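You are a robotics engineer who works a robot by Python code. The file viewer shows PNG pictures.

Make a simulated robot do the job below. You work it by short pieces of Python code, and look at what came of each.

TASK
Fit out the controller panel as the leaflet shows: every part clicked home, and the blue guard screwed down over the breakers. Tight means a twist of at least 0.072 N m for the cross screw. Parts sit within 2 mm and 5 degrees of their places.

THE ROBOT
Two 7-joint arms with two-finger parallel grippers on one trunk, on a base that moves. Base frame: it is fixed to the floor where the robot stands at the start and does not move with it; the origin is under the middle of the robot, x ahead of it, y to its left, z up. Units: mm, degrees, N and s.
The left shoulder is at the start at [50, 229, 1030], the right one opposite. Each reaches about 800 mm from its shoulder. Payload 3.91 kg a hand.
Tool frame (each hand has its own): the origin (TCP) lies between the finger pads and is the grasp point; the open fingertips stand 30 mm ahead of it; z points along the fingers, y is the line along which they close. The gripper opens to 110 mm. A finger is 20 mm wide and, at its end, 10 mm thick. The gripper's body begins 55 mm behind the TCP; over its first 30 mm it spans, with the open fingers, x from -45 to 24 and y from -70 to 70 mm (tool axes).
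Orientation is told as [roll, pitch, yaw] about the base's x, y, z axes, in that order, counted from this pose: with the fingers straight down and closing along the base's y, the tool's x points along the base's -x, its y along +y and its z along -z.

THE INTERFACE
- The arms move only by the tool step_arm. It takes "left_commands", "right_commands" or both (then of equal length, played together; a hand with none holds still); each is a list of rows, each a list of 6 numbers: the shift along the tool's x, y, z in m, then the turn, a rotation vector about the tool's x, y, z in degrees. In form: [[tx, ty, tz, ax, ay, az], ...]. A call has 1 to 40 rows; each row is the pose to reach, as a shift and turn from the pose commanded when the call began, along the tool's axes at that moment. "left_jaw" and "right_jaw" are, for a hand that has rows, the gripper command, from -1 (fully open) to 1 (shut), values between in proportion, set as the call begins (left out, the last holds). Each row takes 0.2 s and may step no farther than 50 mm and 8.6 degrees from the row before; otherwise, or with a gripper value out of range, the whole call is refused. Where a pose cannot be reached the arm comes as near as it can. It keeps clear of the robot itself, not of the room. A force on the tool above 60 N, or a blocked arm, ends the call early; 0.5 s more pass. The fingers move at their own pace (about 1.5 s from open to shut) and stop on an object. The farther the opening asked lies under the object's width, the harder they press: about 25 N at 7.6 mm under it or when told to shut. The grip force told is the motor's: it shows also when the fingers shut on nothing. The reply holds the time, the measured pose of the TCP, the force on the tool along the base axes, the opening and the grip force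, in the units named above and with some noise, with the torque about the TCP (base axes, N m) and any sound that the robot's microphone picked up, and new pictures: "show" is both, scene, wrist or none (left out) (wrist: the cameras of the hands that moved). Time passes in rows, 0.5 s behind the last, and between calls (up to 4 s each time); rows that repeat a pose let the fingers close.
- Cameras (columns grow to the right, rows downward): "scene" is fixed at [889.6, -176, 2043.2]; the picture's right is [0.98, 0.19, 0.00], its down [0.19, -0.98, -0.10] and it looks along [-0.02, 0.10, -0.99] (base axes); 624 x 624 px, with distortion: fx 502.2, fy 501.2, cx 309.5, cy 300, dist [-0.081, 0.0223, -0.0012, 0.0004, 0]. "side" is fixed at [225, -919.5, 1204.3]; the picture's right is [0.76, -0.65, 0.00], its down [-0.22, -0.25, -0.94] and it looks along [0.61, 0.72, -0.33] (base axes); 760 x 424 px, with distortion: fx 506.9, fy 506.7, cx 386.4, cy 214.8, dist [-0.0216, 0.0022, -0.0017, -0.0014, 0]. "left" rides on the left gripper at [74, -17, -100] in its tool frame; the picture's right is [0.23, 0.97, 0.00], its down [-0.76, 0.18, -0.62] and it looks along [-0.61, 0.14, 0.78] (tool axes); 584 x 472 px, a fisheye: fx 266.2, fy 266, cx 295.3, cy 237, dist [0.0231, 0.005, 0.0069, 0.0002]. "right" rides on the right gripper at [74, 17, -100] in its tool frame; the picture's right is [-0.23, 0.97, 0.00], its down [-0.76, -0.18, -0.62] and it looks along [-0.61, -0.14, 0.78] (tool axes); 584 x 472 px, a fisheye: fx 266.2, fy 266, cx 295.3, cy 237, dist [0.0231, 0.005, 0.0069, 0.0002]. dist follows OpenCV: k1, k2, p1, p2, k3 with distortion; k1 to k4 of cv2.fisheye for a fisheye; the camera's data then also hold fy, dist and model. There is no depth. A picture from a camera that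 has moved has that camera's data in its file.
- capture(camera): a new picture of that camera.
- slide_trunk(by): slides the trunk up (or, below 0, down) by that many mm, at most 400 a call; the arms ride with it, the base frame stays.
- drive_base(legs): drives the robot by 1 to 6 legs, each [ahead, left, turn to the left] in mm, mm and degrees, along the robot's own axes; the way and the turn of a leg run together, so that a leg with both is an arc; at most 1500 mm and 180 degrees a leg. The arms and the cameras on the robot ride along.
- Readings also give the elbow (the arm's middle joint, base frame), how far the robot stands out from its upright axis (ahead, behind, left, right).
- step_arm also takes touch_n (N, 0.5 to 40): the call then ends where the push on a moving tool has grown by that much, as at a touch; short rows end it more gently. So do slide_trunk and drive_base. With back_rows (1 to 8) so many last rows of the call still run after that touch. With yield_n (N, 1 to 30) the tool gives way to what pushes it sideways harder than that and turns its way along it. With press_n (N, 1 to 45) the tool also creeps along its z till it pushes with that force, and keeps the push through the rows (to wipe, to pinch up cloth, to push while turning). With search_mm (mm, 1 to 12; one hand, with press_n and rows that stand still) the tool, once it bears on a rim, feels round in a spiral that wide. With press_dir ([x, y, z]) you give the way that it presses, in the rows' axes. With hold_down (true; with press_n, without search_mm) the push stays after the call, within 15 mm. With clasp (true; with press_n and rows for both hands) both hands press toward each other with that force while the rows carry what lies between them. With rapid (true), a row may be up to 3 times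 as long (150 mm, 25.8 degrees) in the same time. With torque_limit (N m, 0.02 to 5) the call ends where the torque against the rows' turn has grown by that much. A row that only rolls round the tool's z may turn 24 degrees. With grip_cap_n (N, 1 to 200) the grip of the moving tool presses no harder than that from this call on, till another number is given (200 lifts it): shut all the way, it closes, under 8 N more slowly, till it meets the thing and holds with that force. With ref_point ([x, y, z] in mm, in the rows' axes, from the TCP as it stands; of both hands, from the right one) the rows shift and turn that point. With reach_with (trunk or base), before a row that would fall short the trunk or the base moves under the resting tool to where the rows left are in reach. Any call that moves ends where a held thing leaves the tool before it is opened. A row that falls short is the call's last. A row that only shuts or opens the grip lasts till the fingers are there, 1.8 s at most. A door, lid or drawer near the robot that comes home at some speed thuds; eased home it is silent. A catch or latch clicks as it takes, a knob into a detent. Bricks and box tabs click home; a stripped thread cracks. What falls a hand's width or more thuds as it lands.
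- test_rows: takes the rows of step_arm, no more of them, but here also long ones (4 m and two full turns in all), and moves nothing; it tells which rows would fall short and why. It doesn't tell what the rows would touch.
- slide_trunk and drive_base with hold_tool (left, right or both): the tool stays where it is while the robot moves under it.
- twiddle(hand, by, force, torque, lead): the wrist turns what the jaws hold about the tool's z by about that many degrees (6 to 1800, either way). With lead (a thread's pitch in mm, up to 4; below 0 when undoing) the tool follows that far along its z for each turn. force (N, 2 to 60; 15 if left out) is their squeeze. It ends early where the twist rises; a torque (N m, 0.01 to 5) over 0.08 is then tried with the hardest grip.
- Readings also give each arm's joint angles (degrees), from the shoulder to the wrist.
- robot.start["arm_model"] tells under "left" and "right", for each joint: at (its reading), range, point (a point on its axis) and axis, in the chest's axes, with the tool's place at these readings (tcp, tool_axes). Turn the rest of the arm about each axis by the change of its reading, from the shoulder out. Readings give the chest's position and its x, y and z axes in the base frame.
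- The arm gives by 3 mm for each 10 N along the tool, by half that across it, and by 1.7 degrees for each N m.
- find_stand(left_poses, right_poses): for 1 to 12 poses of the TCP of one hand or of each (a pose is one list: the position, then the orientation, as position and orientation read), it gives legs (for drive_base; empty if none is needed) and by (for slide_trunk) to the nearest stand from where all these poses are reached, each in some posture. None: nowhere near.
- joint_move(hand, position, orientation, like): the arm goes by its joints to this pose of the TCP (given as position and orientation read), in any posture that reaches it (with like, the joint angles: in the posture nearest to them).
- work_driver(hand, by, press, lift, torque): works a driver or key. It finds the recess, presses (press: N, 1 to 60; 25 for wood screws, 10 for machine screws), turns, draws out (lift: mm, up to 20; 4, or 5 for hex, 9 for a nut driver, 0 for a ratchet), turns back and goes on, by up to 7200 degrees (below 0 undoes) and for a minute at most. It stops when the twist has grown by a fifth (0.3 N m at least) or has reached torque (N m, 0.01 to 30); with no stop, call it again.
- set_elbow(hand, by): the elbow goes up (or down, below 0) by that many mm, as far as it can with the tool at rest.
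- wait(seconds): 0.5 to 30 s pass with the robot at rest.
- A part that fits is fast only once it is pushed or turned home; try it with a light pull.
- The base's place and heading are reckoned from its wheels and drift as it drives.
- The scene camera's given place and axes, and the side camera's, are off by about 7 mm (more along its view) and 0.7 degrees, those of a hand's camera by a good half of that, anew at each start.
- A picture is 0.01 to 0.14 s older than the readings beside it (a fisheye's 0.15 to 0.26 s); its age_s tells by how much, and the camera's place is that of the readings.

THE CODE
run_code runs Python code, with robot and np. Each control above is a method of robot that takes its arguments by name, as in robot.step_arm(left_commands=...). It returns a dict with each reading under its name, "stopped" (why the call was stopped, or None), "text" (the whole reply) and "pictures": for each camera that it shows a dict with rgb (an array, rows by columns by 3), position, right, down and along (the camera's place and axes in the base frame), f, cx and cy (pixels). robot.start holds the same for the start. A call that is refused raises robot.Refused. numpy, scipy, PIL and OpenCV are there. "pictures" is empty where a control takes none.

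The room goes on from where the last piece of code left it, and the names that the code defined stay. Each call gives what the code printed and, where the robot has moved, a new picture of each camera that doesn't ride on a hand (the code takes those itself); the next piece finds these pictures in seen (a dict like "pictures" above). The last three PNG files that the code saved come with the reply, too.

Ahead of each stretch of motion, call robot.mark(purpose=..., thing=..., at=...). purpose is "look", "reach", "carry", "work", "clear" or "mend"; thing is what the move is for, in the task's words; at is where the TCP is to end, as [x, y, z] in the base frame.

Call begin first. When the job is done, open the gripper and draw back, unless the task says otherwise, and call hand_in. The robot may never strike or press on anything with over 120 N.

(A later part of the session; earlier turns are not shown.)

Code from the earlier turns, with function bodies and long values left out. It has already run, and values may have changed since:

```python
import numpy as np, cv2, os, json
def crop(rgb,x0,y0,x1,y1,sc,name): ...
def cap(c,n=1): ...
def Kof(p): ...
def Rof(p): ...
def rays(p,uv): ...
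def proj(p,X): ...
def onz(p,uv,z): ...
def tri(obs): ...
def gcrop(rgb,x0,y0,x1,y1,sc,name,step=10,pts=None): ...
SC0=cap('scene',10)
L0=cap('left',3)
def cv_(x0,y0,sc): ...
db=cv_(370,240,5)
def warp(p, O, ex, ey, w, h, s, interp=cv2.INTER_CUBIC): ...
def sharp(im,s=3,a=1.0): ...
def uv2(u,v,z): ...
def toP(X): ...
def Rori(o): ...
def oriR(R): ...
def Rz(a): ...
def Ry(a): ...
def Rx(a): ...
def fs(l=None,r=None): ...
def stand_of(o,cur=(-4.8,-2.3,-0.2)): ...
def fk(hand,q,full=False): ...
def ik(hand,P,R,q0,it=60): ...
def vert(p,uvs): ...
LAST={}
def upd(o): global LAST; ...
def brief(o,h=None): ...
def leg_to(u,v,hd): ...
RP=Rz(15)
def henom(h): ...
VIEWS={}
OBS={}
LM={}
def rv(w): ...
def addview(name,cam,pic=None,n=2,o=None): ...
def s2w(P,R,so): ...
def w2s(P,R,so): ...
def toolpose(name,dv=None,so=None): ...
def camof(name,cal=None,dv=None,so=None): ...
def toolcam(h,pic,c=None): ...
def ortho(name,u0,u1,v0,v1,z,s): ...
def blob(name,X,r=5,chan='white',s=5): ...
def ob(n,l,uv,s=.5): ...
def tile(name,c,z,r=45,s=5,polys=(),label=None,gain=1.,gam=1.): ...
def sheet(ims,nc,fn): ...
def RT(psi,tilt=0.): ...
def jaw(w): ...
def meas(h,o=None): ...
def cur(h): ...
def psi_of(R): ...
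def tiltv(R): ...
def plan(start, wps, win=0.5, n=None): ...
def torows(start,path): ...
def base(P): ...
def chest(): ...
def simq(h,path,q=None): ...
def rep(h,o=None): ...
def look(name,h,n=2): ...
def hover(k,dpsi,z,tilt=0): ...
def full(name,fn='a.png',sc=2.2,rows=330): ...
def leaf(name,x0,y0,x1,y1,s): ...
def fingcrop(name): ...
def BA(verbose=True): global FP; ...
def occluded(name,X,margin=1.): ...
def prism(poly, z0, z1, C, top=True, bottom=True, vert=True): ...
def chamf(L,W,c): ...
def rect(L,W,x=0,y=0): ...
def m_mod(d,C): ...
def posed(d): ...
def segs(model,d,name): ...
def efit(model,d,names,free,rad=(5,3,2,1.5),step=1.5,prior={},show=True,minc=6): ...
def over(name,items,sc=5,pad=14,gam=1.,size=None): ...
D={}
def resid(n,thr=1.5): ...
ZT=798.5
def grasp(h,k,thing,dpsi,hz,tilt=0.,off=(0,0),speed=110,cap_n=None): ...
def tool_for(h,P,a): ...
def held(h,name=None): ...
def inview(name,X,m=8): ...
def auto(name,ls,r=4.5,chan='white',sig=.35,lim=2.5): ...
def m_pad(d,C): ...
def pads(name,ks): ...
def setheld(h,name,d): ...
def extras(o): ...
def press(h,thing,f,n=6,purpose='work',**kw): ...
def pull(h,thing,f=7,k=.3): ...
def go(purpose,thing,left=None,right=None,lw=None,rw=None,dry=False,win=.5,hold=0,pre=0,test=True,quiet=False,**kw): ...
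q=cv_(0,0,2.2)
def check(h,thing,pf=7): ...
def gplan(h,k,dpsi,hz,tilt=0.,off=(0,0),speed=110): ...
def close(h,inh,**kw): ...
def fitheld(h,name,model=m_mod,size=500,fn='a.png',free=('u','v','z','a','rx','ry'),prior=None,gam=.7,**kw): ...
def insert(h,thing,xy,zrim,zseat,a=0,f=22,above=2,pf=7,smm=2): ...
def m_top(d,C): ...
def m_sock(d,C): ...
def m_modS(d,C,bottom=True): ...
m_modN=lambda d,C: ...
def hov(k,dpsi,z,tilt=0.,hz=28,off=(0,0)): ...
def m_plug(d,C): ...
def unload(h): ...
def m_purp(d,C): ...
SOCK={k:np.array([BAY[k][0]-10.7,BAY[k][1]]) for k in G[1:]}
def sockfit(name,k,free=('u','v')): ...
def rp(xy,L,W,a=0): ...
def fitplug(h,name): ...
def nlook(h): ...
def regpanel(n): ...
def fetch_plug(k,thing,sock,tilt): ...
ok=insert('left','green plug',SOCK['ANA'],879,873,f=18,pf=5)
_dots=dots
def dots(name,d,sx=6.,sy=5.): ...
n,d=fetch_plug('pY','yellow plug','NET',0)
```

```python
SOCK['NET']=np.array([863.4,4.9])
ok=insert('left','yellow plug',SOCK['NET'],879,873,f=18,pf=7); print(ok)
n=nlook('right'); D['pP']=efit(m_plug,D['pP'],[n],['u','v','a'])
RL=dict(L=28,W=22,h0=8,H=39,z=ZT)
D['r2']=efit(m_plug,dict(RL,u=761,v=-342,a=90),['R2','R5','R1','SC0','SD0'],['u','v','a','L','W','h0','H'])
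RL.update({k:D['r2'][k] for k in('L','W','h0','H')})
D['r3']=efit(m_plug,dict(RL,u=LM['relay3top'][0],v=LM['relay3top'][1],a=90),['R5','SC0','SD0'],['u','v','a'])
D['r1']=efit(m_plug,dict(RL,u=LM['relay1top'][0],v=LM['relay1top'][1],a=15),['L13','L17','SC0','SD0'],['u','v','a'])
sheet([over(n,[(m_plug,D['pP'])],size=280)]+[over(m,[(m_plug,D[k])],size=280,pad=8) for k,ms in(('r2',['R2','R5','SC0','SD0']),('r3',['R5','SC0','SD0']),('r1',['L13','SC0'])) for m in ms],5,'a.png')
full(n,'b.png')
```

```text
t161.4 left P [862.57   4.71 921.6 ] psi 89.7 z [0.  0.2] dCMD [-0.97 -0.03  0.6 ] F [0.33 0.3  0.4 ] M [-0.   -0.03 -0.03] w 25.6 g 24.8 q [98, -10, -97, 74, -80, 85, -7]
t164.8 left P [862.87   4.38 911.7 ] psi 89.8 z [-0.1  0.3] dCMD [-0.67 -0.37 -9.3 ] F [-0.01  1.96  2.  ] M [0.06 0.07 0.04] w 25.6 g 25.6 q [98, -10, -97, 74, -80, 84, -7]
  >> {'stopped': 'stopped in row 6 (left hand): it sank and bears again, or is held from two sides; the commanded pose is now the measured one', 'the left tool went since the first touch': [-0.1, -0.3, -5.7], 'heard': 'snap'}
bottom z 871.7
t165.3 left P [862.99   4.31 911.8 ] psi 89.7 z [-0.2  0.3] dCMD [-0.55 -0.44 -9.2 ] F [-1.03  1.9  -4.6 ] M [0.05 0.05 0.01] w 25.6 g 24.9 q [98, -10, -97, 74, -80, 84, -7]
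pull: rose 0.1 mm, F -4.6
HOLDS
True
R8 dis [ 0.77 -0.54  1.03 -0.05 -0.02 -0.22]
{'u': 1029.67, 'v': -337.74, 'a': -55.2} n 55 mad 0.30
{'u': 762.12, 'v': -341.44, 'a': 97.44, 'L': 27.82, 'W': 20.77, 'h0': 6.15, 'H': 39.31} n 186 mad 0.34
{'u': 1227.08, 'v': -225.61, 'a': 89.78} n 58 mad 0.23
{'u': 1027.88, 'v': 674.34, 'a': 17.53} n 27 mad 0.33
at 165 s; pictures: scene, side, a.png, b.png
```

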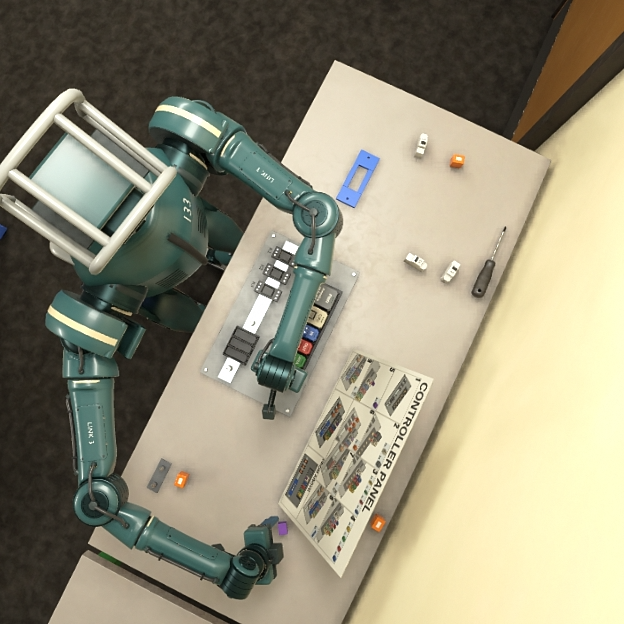

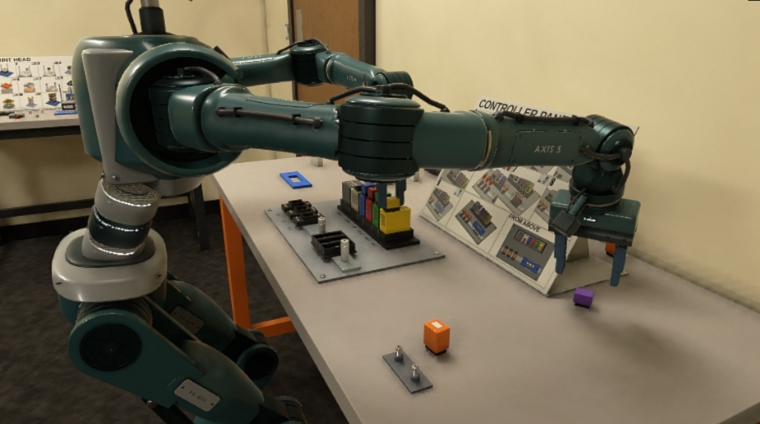

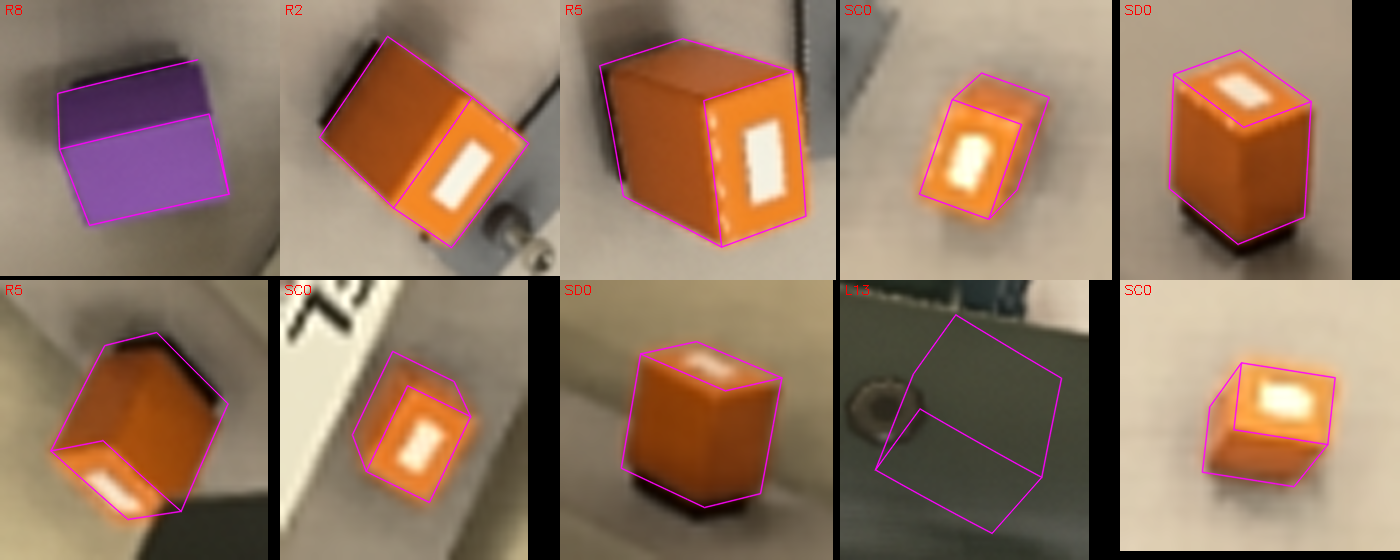

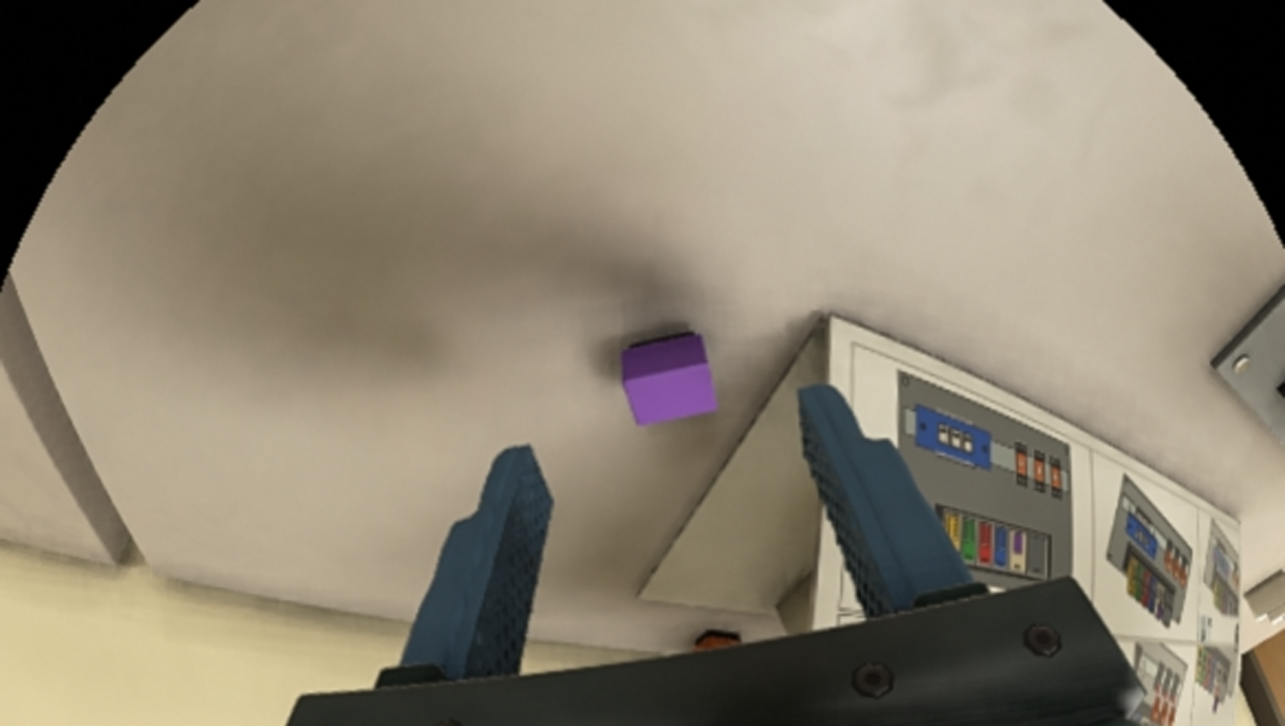

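```python
D['pP']['a']=-56.
P,R=unload('left')
Lw=[(P+[0,0,45],R,130),(np.array([800,470,985]),RT(100),230)]
Rw,inh=gplan('right','pP',90,11.5,-15,off=(0,1.5),speed=80)
o=go('reach','purple plug',Lw,Rw,lw=44,rw=38,pre=dict(left=2,right=2))
robot.mark(purpose='reach',thing='purple plug',at=base(cur('right')[0]))
w=close('right',inh); assert 23<w<28
P,R=cur('right'); Pg,Rg=tool_for('right',[*SOCK['CPU'],887],0)
o=go('carry','purple plug',None,[(P-R[:,2]*50+[-8,-5,0],R,130),(np.array([900,-230,950]),RT(55,-15),230),(Pg+[0,-45,38],RT(88,-15),230),(Pg+[0,0,28],Rg,160),(Pg,Rg,80)])
n=nlook('right'); regpanel(n); full(n,'b.png')
d=fitheld('right',n,m_plug,free=('u','v'),rad=(3,2,1.5),fn='a.png')
```

```text
t170.0 left P [801.27 470.72 986.  ] psi 100.0 z [ 0.09 -0.49] dCMD [1.27 0.72 1.  ] F [-0.13  0.48  0.5 ] M [ 0.02 -0.01  0.02] w 44.1 g 0.0 q [106, 79, -91, 124, -79, 100, -34]
t170.0 right P [1025.33 -340.74  838.7 ] psi 34.2 z [12.11  8.23] dCMD [ 0.85  0.51 -0.28] F [-0.15  0.17  0.2 ] M [-0.02 -0.01 -0.01] w 37.4 g 0.1 q [85, 59, -97, 57, 103, -67, -38]
t170.5 right P [1025.96 -340.77  838.3 ] psi 34.2 z [12.11  8.23] dCMD [ 1.49  0.47 -0.68] F [0.19 0.05 0.2 ] M [ 0.03 -0.01 -0.01] w 25.8 g 25.0 q [85, 59, -97, 58, 103, -67, -38]
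t174.6 right P [862.74 143.17 926.7 ] psi 89.9 z [-0.07 15.12] dCMD [-0.06 -0.16 -0.78] F [-0.28  1.06 -0.2 ] M [-0.02  0.05 -0.02] w 25.9 g 25.1 q [96, 25, -94, 107, 97, -72, -9]
R9 dis [-1.04  1.81 -1.17  0.05 -0.06 -0.19]
R9 marks 19 DV [ 0.09 -0.65  0.85  0.03  0.03  0.03] resid {}
{'u': 861.72, 'v': 150.81} n 71 mad 0.31
in hand [ 3.    0.1  41.11] was [ 4.43  0.   40.72]
at 175 s; pictures: scene, side, b.png, a.png
```

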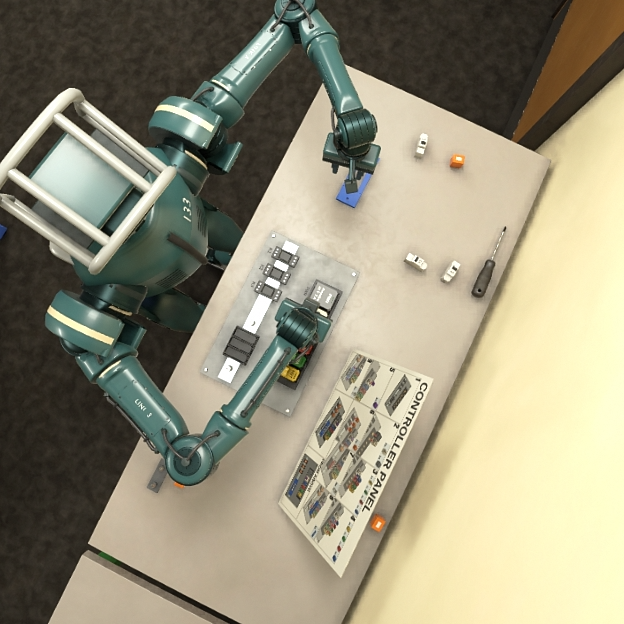

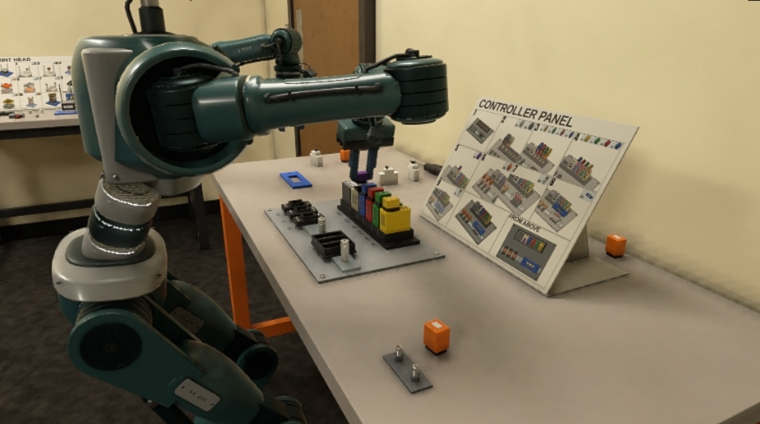

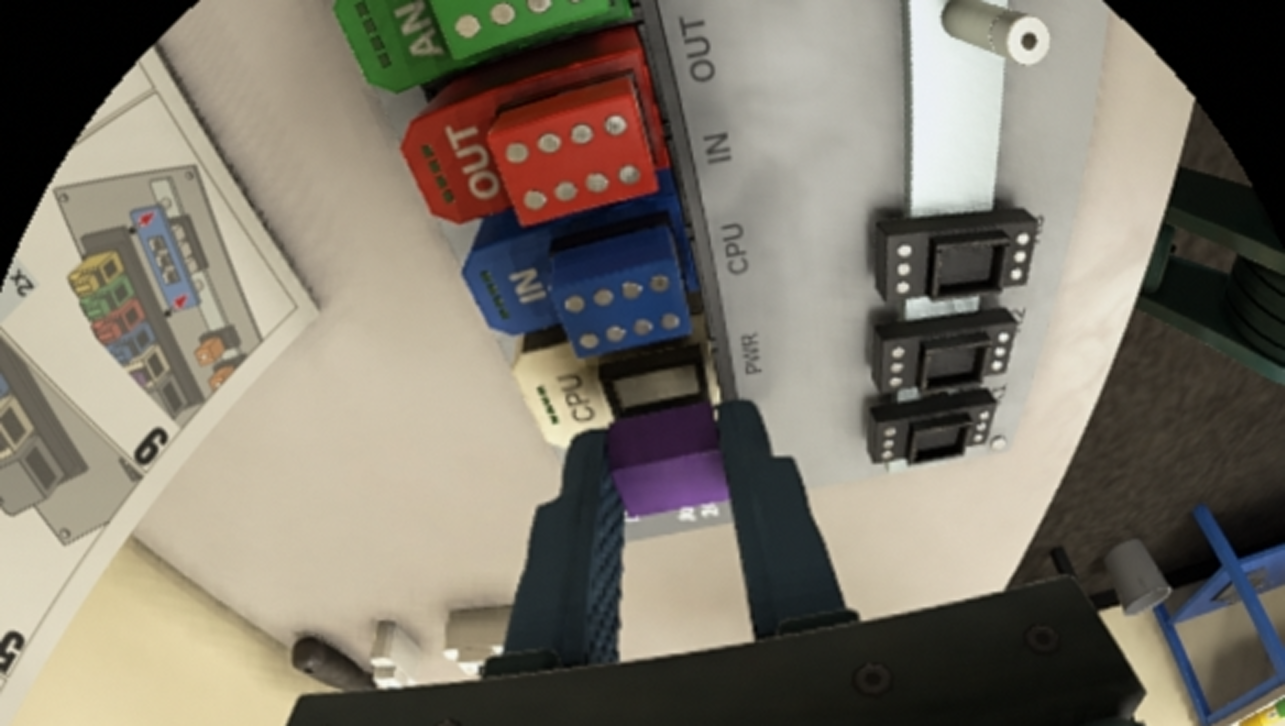

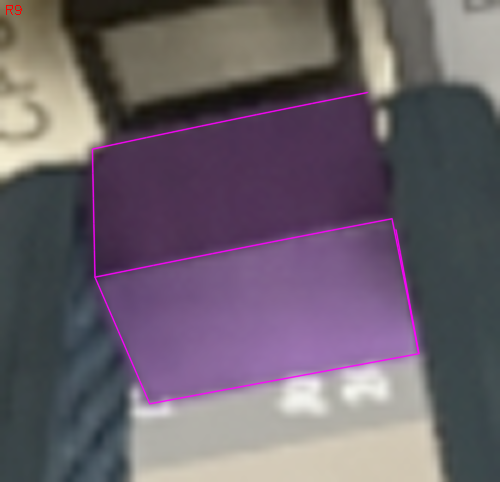

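```python
dots(n,dict(D['pB'],u=SOCK['IN'][0],v=SOCK['IN'][1],z=873,a=0,H=24.8)); dots(n,dict(D['pB'],u=SOCK['OUT'][0],v=SOCK['OUT'][1],z=873,a=0,H=24.8))
ok=insert('right','purple plug',SOCK['CPU']+[0,.3],879,873,f=18,pf=7); print(ok)
KS={k:np.mean([LM[f'K{k}{s}{i}'] for s in'nf' for i in range(3)],0) for k in(1,2,3)}; print(KS)
sheet([tile(m,KS[3],830,36,6.4,[rp(KS[3],30,22)],gam=.5) for m in('R9','L3','L8')]+[tile(m,(744,9),832,45,5.1,gam=.5) for m in('R7','L10','L8')],3,'a.png')
```

```text
dots [862.45 108.21 897.8 ] shift [-0.75 -1.39] a 0.49 scale [6.09 4.96] res 0.18
dots [862.6   73.62 897.8 ] shift [-0.5  -0.98] a -0.32 scale [5.95 4.89] res 0.20
t175.3 right P [862.   142.46 921.9 ] psi 90.4 z [ 0.07 14.64] dCMD [-0.9   0.29  0.41] F [0.26 0.17 0.3 ] M [-0.01 -0.03 -0.01] w 25.9 g 25.3 q [96, 25, -95, 107, 96, -72, -9]
t178.6 right P [864.15 143.34 912.5 ] psi 90.5 z [-0.13 15.41] dCMD [ 1.25  1.18 -8.99] F [-1.53 -0.1   3.5 ] M [0.01 0.09 0.01] w 25.9 g 25.2 q [94, 25, -95, 107, 95, -71, -9]
  >> {'stopped': 'stopped in row 6 (right hand): it sank and bears again, or is held from two sides; the commanded pose is now the measured one', 'the right tool went since the first touch': [0.4, 0.5, -5.8], 'heard': 'snap'}
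bottom z 872.1
t179.1 right P [864.12 143.44 912.7 ] psi 90.5 z [-0.23 15.21] dCMD [ 1.22  1.28 -8.79] F [-0.72  0.74 -7.2 ] M [-0.02  0.05  0.07] w 25.9 g 25.1 q [94, 25, -95, 107, 95, -71, -9]
pull: rose 0.2 mm, F -7.2
HOLDS
True
{1: array([743.65, 254.41, 824.83]), 2: array([743.85, 206.4 , 824.82]), 3: array([744.14, 158.33, 824.83])}
at 179 s; pictures: scene, side, a.png
```

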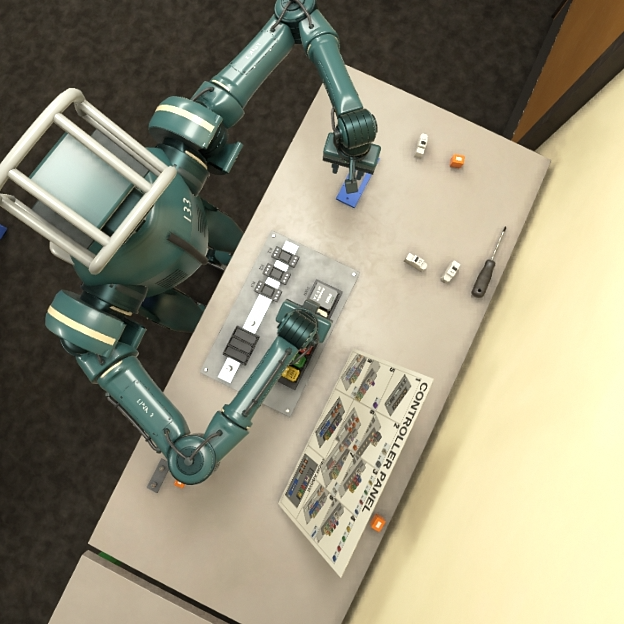

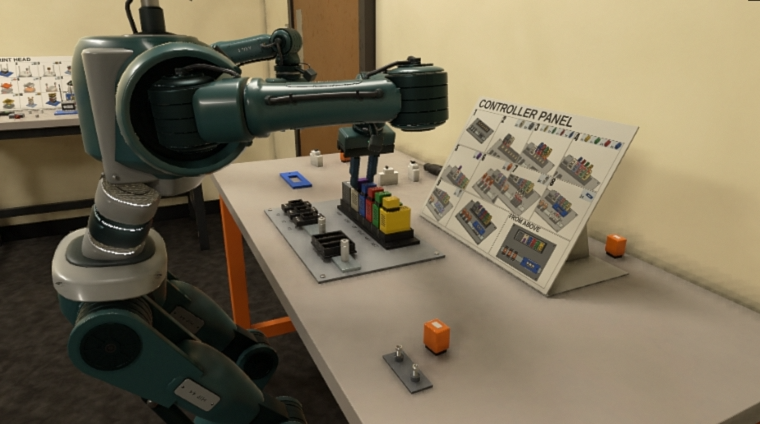

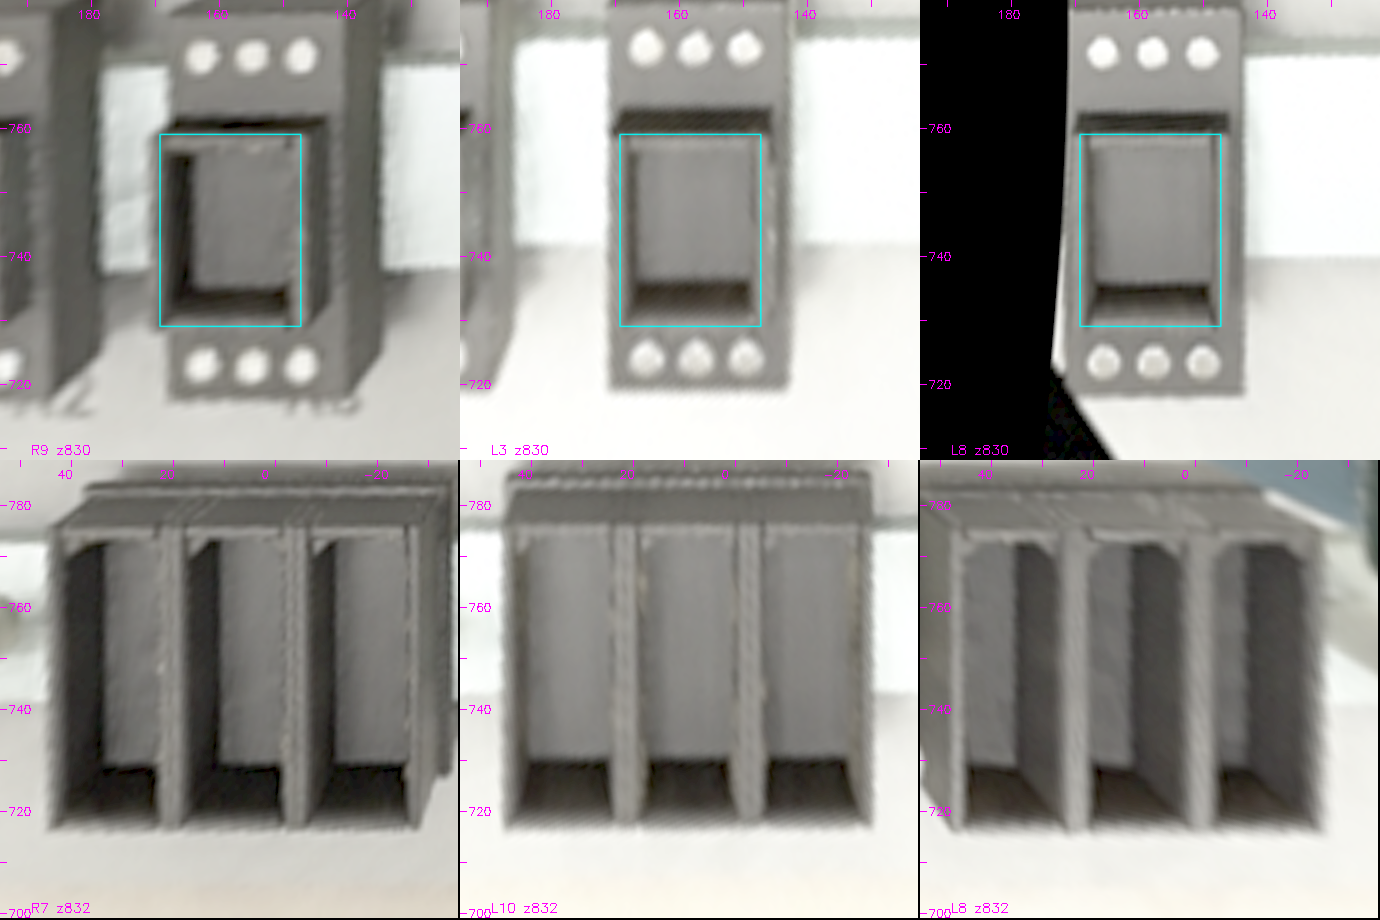

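```python
RL.update(L=28,W=21,h0=7,H=39)
for k in('r1','r2','r3'): D[k].update(RL)
P,R=unload('right'); Ph,Rh=hov('r2',-90,893,hz=15)
o=go('reach','orange relay',None,[(P-R[:,2]*45,R,130),(np.array([790,-240,945]),RT(22,-3),230),(Ph+[0,5,25],Rh,200),(Ph,Rh,100)],rw=46,pre=2)
n=nlook('right'); d=efit(m_plug,D['r2'],[n],['u','v','a']); efit(m_plug,d,[n,'R2','R5','SD0'],['u','v','a','L','W','h0','H'])
full(n,'b.png'); sheet([over(n,[(m_plug,d)],size=400)],1,'a.png')
```

```text
t184.1 right P [ 762.26 -340.72  892.3 ] psi 7.6 z [0.28 0.14] dCMD [ 0.14  0.71 -0.7 ] F [-0.29 -0.08 -0.5 ] M [-0.   -0.02 -0.01] w 46.0 g 0.0 q [96, 103, -97, 116, 88, -89, 7]
R10 dis [ 1.62 -0.3   0.68  0.16 -0.15 -0.33]
{'u': 762.04, 'v': -340.97, 'a': 97.79} n 68 mad 0.16
{'u': 761.93, 'v': -341.29, 'a': 98.06, 'L': 27.94, 'W': 20.76, 'h0': 6.33, 'H': 39.39} n 211 mad 0.34
at 184 s; pictures: scene, side, b.png, a.png
```

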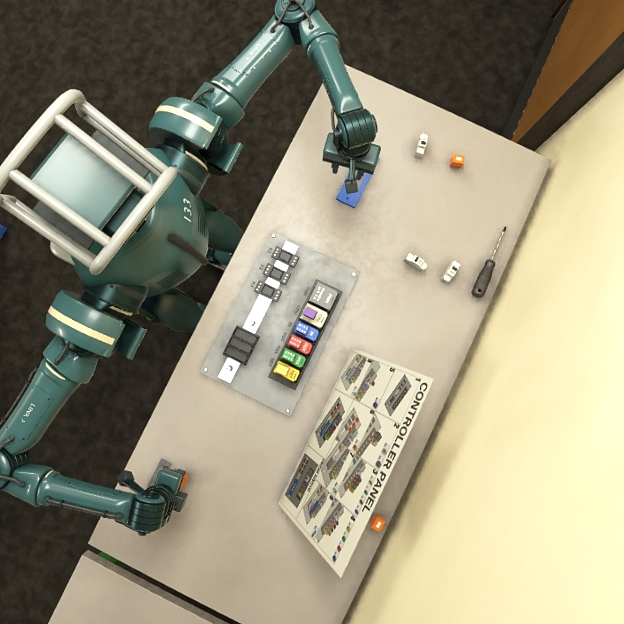

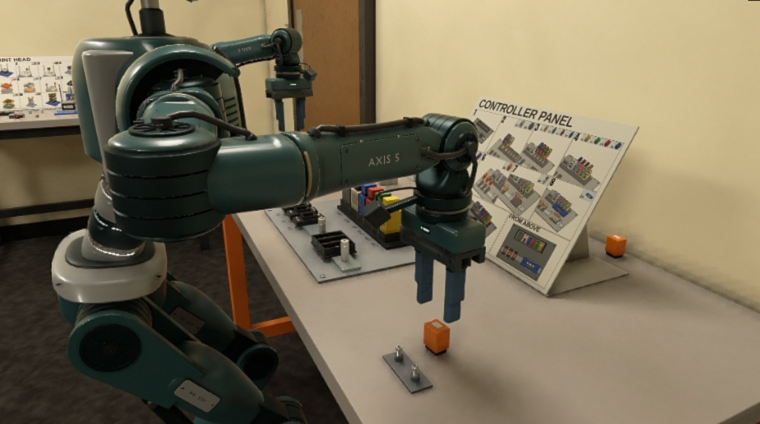

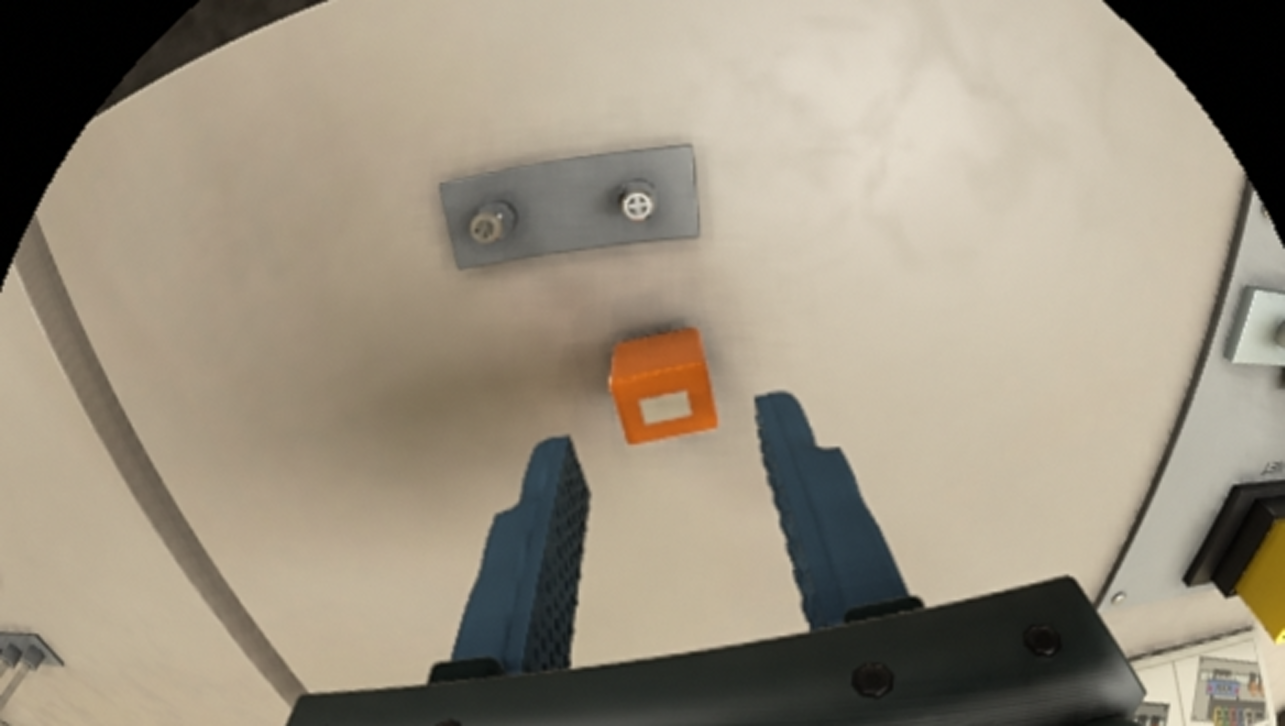

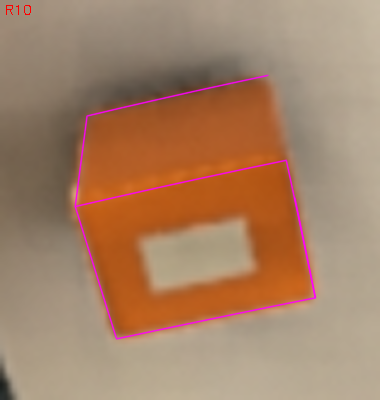

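```python
for l,x in dict(screw1=(637,205),screw2=(485,228),relay2top=(666,408),holder1=(440,184),holder2=(460,269),holder3=(692,145)).items(): ob(n,l,q(*x),.6)
BA(False); print(resid(n,.8),LM['screw1'],LM['screw2'])
D['r2']=efit(m_plug,d,[n],['u','v','a'])
Rw,inh=gplan('right','r2',-90,15,speed=90)
o=go('reach','orange relay',None,Rw,win=.4); w=close('right',inh); assert 25<w<30
P,R=cur('right'); Pg,Rg=tool_for('right',[*KS[3][:2],839],180)
o=go('carry','orange relay',None,[(P+[3,8,70],R,150),(Pg+[5,-20,42],RT(87),230),(Pg+[0,0,28],Rg,160),(Pg,Rg,90)])
n=nlook('right'); regpanel(n); full(n,'b.png')
d=fitheld('right',n,m_plug,free=('u','v'),rad=(3,2,1.5),fn='a.png')
```

```text
{} [ 705.53 -343.18  820.72] [ 705.57 -387.32  820.77]
{'u': 762.05, 'v': -341.24, 'a': 97.77} n 69 mad 0.14
t185.4 right P [ 763.1  -341.53  842.9 ] psi 7.4 z [-0.2  -0.03] dCMD [ 1.05 -0.3  -0.6 ] F [-0.03 -1.04  0.  ] M [-0.01 -0.    0.03] w 46.0 g 0.0 q [97, 102, -108, 115, 84, -81, 7]
t186.2 right P [ 761.28 -341.71  843.5 ] psi 7.4 z [-0.1  -0.01] dCMD [-0.77 -0.47  0.  ] F [-0.66  0.55 -0.1 ] M [-0.03 -0.01  0.04] w 27.9 g 25.3 q [97, 102, -108, 115, 84, -81, 7]
t190.3 right P [744.71 159.06 883.9 ] psi 90.0 z [ 0.2 -0.1] dCMD [ 0.57  0.73 -0.1 ] F [0.29 0.08 0.  ] M [ 0.02  0.01 -0.05] w 27.9 g 25.1 q [96, 12, -99, 120, 91, -81, 18]
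R11 dis [ 0.02  0.26  0.85  0.    0.01 -0.16]
R11 marks 9 DV [ 0.59 -0.41  0.06  0.01 -0.02  0.  ] resid {'K2f0': [-0.1, -1.1]}
{'u': 745.31, 'v': 158.91} n 80 mad 0.28
in hand [-0.34  0.03 45.  ] was [ 0.  0. 45.]
at 190 s; pictures: scene, side, b.png, a.png
```

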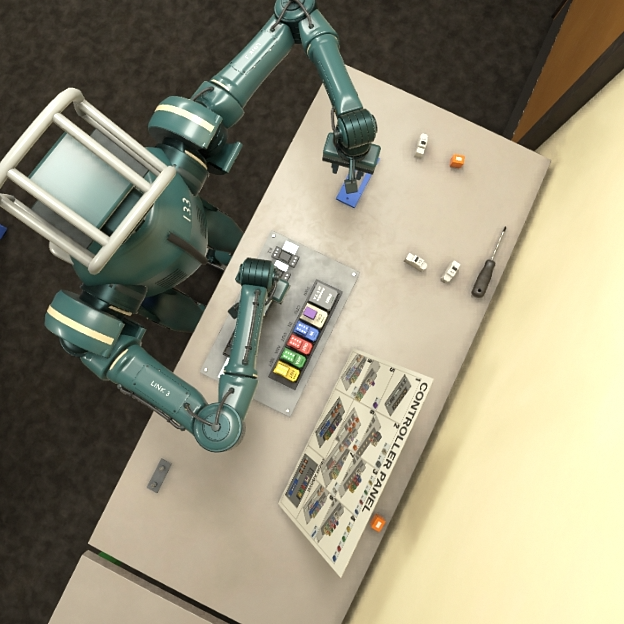

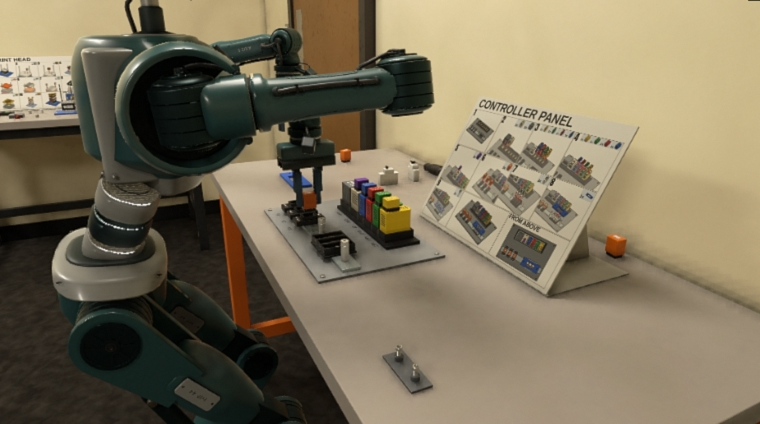

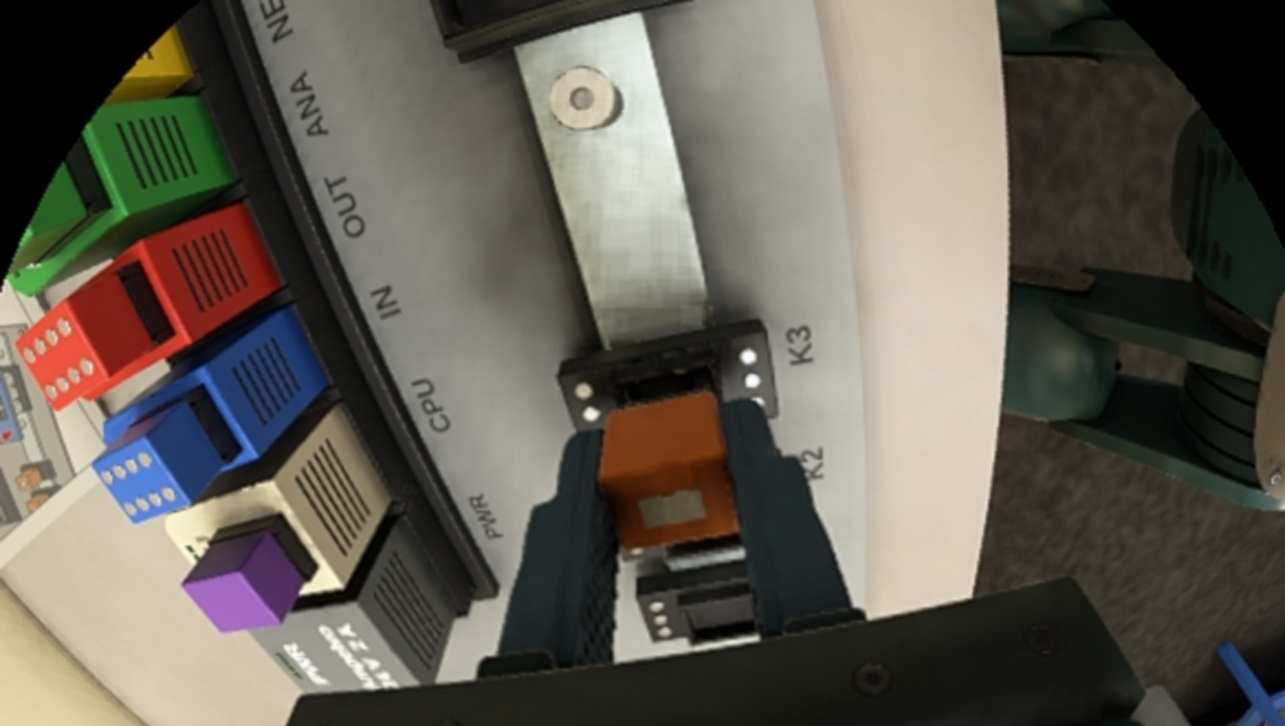

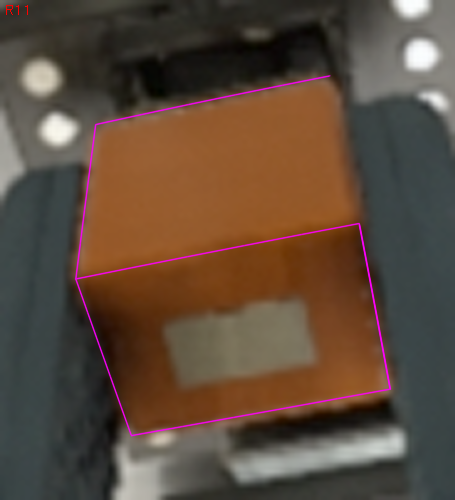

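```python
OBS.pop((n,'K2f0'),None)
KS={k:np.mean([LM[f'K{k}{s}{i}'] for s in'nf' for i in range(3)],0) for k in(1,2,3)}
ok=insert('right','orange relay',KS[3][:2],830.5,824,a=180,f=18,pf=7); print(ok)
tc=toolcam('left',L0)
for nm,px,z in(('rail corner',(212,563),-55),('rail corner',(1035,690),-55)):
    dd=rays(tc,q(*px))[0]; print(nm,tc['position']+dd*(z-tc['position'][2])/dd[2])
print('stand plate R5',onz(camof('R5'),q(275,558),ZT+2),'R8',onz(camof('R8'),q(640,597),ZT+2),'L9',onz(camof('L9'),q(1036,407),ZT+2))
print('strut R5',onz(camof('R5'),q(364,655),ZT+2),'R8',onz(camof('R8'),q(778,610),ZT+2),'L9',onz(camof('L9'),q(1127,476),ZT+2),'SD',onz(camof('SD0'),db(1095,80),ZT+2))
print('table far edge',onz(camof('L9'),[q(300,24),q(800,120),q(1100,280)],ZT),onz(camof('R5'),[q(30,352),q(200,570)],ZT),onz(camof('R8'),[q(160,578),q(390,615)],ZT))
p1=camof('SC0'); p2=camof('SD0')
n1,c1=vert(p1,[[535,149.5],[623,68]]); dd=rays(p2,[[375.3,140]])[0]; n2=np.array([-dd[1],dd[0],0])
print('door frame',np.linalg.solve(np.array([n1[:2],n2[:2]]),[n1@c1,n2@p2['position']]), 'floor line',onz(p1,[[503,133],[552,20]],0))
gcrop(L0['rgb'],0,200,584,472,2.3,'a.png',50)
gcrop(VIEWS['R8']['pic']['rgb'],0,200,400,320,3.4,'b.png',20)
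gcrop(SC0['rgb'],10,590,420,624,3.3,'c.png',20)
```

```text
t190.9 right P [742.87 157.43 878.  ] psi 90.1 z [-0.5  0.2] dCMD [-1.16 -0.67  0.5 ] F [0.55 0.25 0.  ] M [-0.    0.01 -0.01] w 27.9 g 25.0 q [95, 12, -99, 120, 90, -80, 18]
t194.4 right P [744.3 157.5 868.2] psi 90.1 z [-0.2  0.2] dCMD [ 0.27 -0.6  -9.3 ] F [-0.82  1.13  0.3 ] M [-0.   -0.07  0.01] w 27.9 g 24.8 q [94, 12, -100, 120, 88, -80, 18]
  >> {'stopped': 'stopped in row 6 (right hand): it sank and bears again, or is held from two sides; the commanded pose is now the measured one', 'the right tool went since the first touch': [0.0, 0.1, -5.6], 'heard': 'snap'}
bottom z 823.2
t194.8 right P [744.3 157.5 868.3] psi 90.0 z [-0.2  0.2] dCMD [ 0.27 -0.6  -9.2 ] F [-0.78  0.21 -6.1 ] M [ 0.   -0.01 -0.02] w 27.9 g 24.9 q [94, 12, -100, 120, 88, -80, 18]
pull: rose 0.1 mm, F -6.1
HOLDS
True
rail corner [ 22.27 -55.41 -55.  ]
rail corner [ 21.01  58.22 -55.  ]
stand plate R5 [[1186.1  -294.85  800.5 ]] R8 [[1189.53 -291.6   800.5 ]] L9 [[1186.11  126.38  800.5 ]]
strut R5 [[1186.65 -203.91  800.5 ]] R8 [[1185.25 -203.77  800.5 ]] L9 [[1175.12   40.14  800.5 ]] SD [[1180.21 -208.16  800.5 ]]
table far edge [[1258.87  492.1   798.5 ]
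 [1261.45  279.69  798.5 ]
 [1260.76  109.69  798.5 ]] [[1259.05 -478.72  798.5 ]
 [1259.66 -305.56  798.5 ]] [[1266.79 -593.79  798.5 ]
 [1258.32 -431.55  798.5 ]]
door frame [1245.91  922.94] floor line [[1244.32 1301.07    0.  ]
 [1237.55 1920.41    0.  ]]
at 195 s; pictures: scene, side, a.png, b.png, c.png
```

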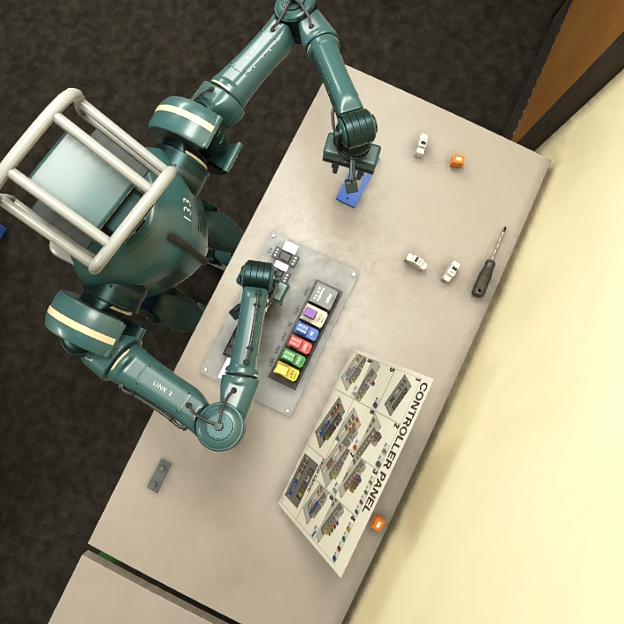

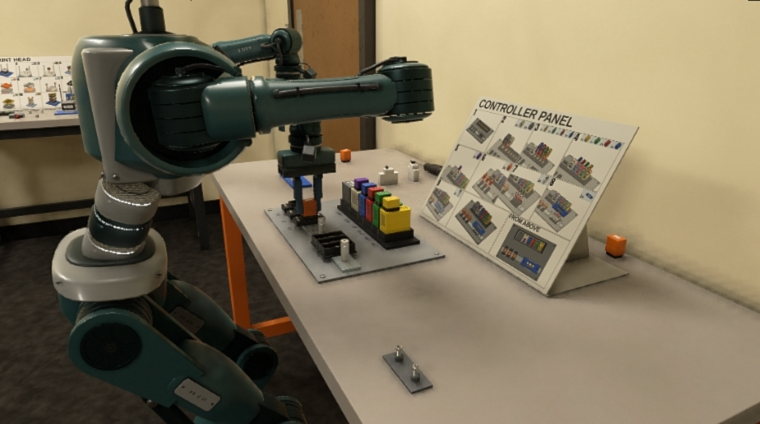

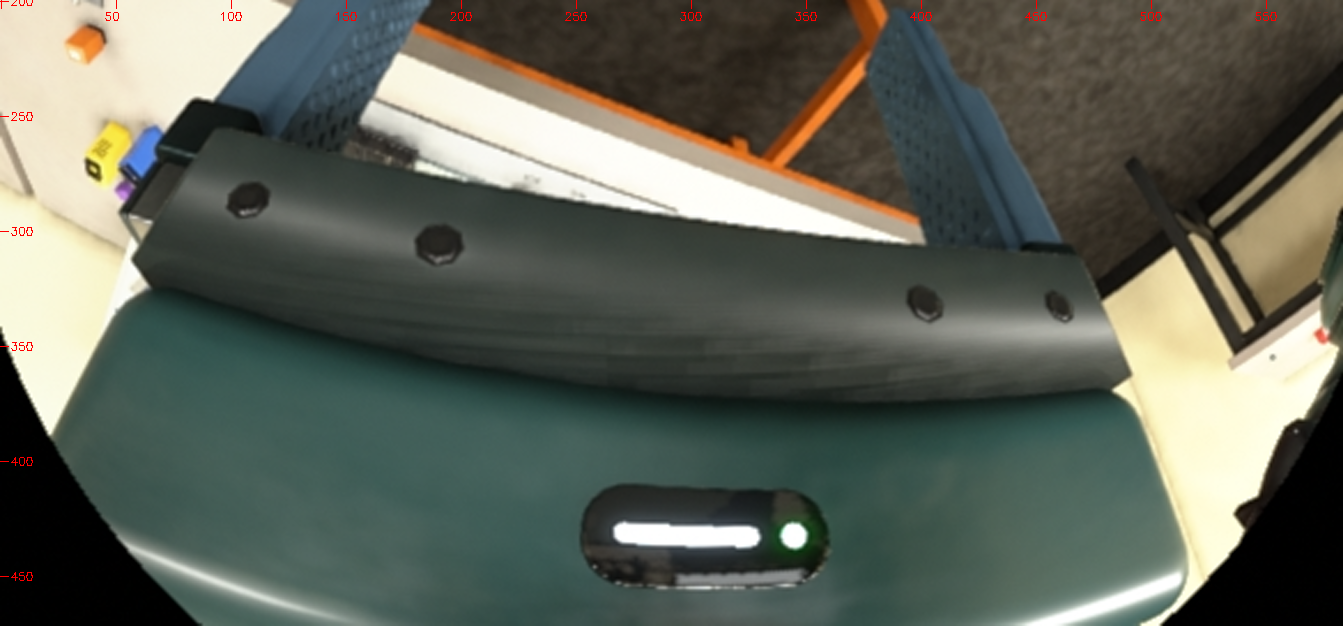

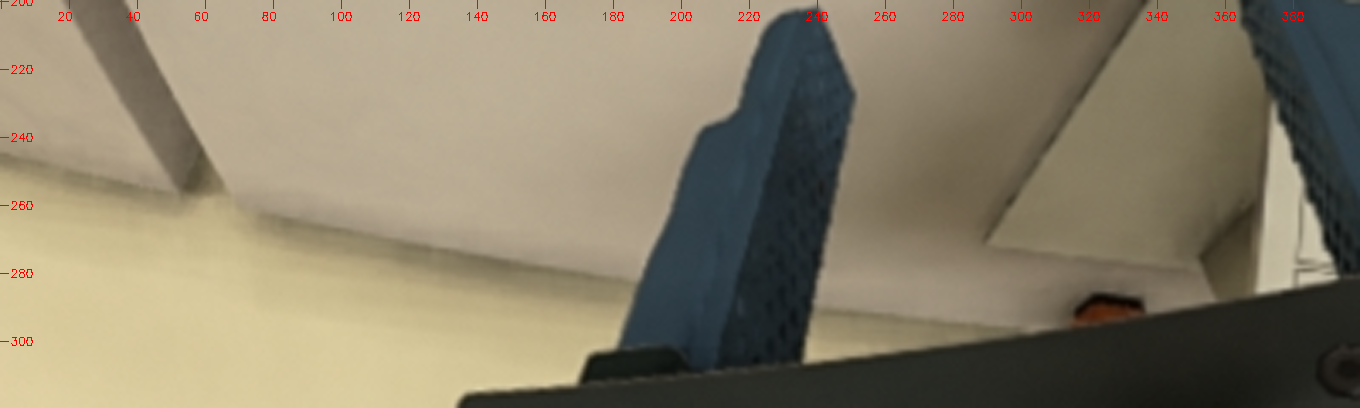

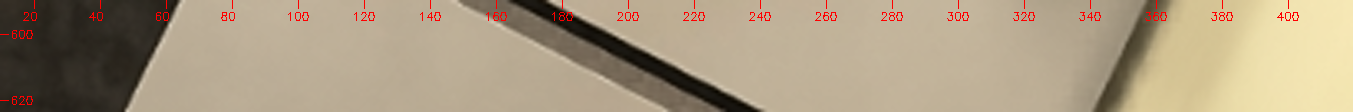

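```python
for px in((20,392),(52,335),(516,452),(500,385),(57,313),(492,364)):
    dd=rays(tc,px)[0]; print(px,tc['position']+dd*(22-tc['position'][0])/dd[0])
print('gusset top',tri([(camof('SD0'),np.array([410+886/5-.5,85+695/5-.5])),(camof('SD0'),np.array([410+886/5-.5,85+695/5-.5]))])[0] if 0 else '')
dd=rays(camof('SD0'),[410+886/5-.5,85+700/5-.5])[0]; c=camof('SD0')['position']; print('gusset rear edge',c+dd*(-204-c[1])/dd[1])
def gpts(w):
    B=[([-10,w/2,8],[10,w/2+10,30]),([-10,-w/2-10,8],[10,-w/2,30]),([-11,w/2,-55],[11,w/2+16,8]),([-11,-w/2-16,-55],[11,-w/2,8]),
       ([-23,-58,-72],[23,58,-55]),([-24,-62,-105],[24,62,-72]),([-45,-23,-100],[-20,23,-58]),([-42,-42,-150],[42,42,-105]),([-45,-45,-235],[45,45,-150]),([55,-10,-135],[100,42,-85])]
    out=[]
    for lo,hi in B:
        g=[np.linspace(a,b,max(2,int((b-a)/9)+1)) for a,b in zip(lo,hi)]; out.append(np.array(np.meshgrid(*g)).reshape(3,-1).T)
    return np.vstack(out)
LB=np.array([994.,0,800.]); LS=np.array([1142-994.,0,1062-800.]); LLEN=np.linalg.norm(LS); LS/=LLEN; LN=np.cross(LS,[0,1,0])
def d_leaf(X):
    s=(X-LB)@LS; return np.sqrt(np.maximum(np.maximum(-s,s-LLEN),0)**2+np.maximum(np.maximum(-295-X[:,1],X[:,1]-125),0)**2+np.maximum(np.abs((X-LB)@LN)-3,0)**2)
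def d_gus(X):
    nr=np.array([.95,0,.31]); return np.sqrt(np.maximum((X-[1187,0,800])@nr,0)**2+np.maximum(np.maximum(-206-X[:,1],X[:,1]-40),0)**2+np.maximum(X[:,2]-1010,0)**2+np.maximum((X-LB)@LN*np.sign(LN[2]),0)**2)
def clear(P,R,w):
    X=P+gpts(w)@R.T; return dict(umax=X[:,0].max().round(1),leaf=d_leaf(X).min().round(1),gus=d_gus(X).min().round(1),zmin=X[:,2].min().round(1))
def r3pose(dl,e,s0,tau,hz=16):
    R=RT(-90-dl,tau); f=np.array([np.sin(np.radians(dl)),np.cos(np.radians(dl)),0]); c=np.array([f[1],-f[0],0])
    tip=np.array([D['r3']['u'],D['r3']['v'],ZT+hz])-c*e+f*s0; return tip-R[:,2]*30,R
print(D['r3'])
for dl,e,w,s0,tau in((5,25,85,2,42),(7,24,82,1,42),(7,24,82,1,46),(10,22,78,0,46),(3,27,88,3,42)):
    P,R=r3pose(dl,e,s0,tau); print(dl,e,w,tau,P,clear(P,R,w),'wrist',P-R[:,2]*190)
P,R=r3pose(7,24,1,44)
def pz(P,R): return [float(x) for x in base(P)+list(oriR(RP.T@R))]
x,y,h=LAST['robot x, y, heading']
for dP in([0,0,0],[15,0,0],[30,0,0],[0,-60,0],[0,-120,0],[15,-120,0]):
    o=robot.find_stand(right_poses=[pz(P+dP,R),pz(P+dP-R[:,2]*70-[20,0,0],R)]); print(dP,stand_of(o,(x,y,h)))
```

```text
(20, 392) [ 22.   -54.58 -93.22]
(52, 335) [ 22.   -53.99 -79.46]
(516, 452) [  22.     53.29 -100.33]
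(500, 385) [ 22.    56.4  -81.52]
(57, 313) [ 22.   -55.93 -74.1 ]
(492, 364) [ 22.    56.59 -74.68]
gusset top 
gusset rear edge [1167.39 -204.    864.46]
{'L': 28, 'W': 21, 'h0': 7, 'H': 39, 'z': 798.5, 'u': 1227.075219899055, 'v': -225.607866515108, 'a': 89.77516475912154}
5 25 85 42 [1200.6  -241.43  836.79] {'umax': np.float64(1260.1), 'leaf': np.float64(43.1), 'gus': np.float64(3.5), 'zmin': np.float64(807.8)} wrist [1189.51 -368.09  977.99]
7 24 82 42 [1200.93 -241.61  836.79] {'umax': np.float64(1259.2), 'leaf': np.float64(40.5), 'gus': np.float64(2.1), 'zmin': np.float64(807.8)} wrist [1185.44 -367.8   977.99]
7 24 82 46 [1200.75 -243.11  835.34] {'umax': np.float64(1259.0), 'leaf': np.float64(48.7), 'gus': np.float64(2.6), 'zmin': np.float64(807.3)} wrist [1184.09 -378.77  967.32]
10 22 78 46 [1201.66 -243.04  835.34] {'umax': np.float64(1258.2), 'leaf': np.float64(44.8), 'gus': np.float64(0.4), 'zmin': np.float64(807.3)} wrist [1177.93 -377.64  967.32]
3 27 88 42 [1199.22 -241.25  836.79] {'umax': np.float64(1259.8), 'leaf': np.float64(44.8), 'gus': np.float64(5.0), 'zmin': np.float64(807.8)} wrist [1192.56 -368.21  977.99]
[0, 0, 0] [ 465.53 -235.91   90.5  -200.  ]
[15, 0, 0] [ 465.53 -235.91   90.5  -200.  ]
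[30, 0, 0] None
[0, -60, 0] [ 391.18 -311.56   60.5  -100.  ]
[0, -120, 0] None
[15, -120, 0] None
at 195 s; pictures: scene, side
```

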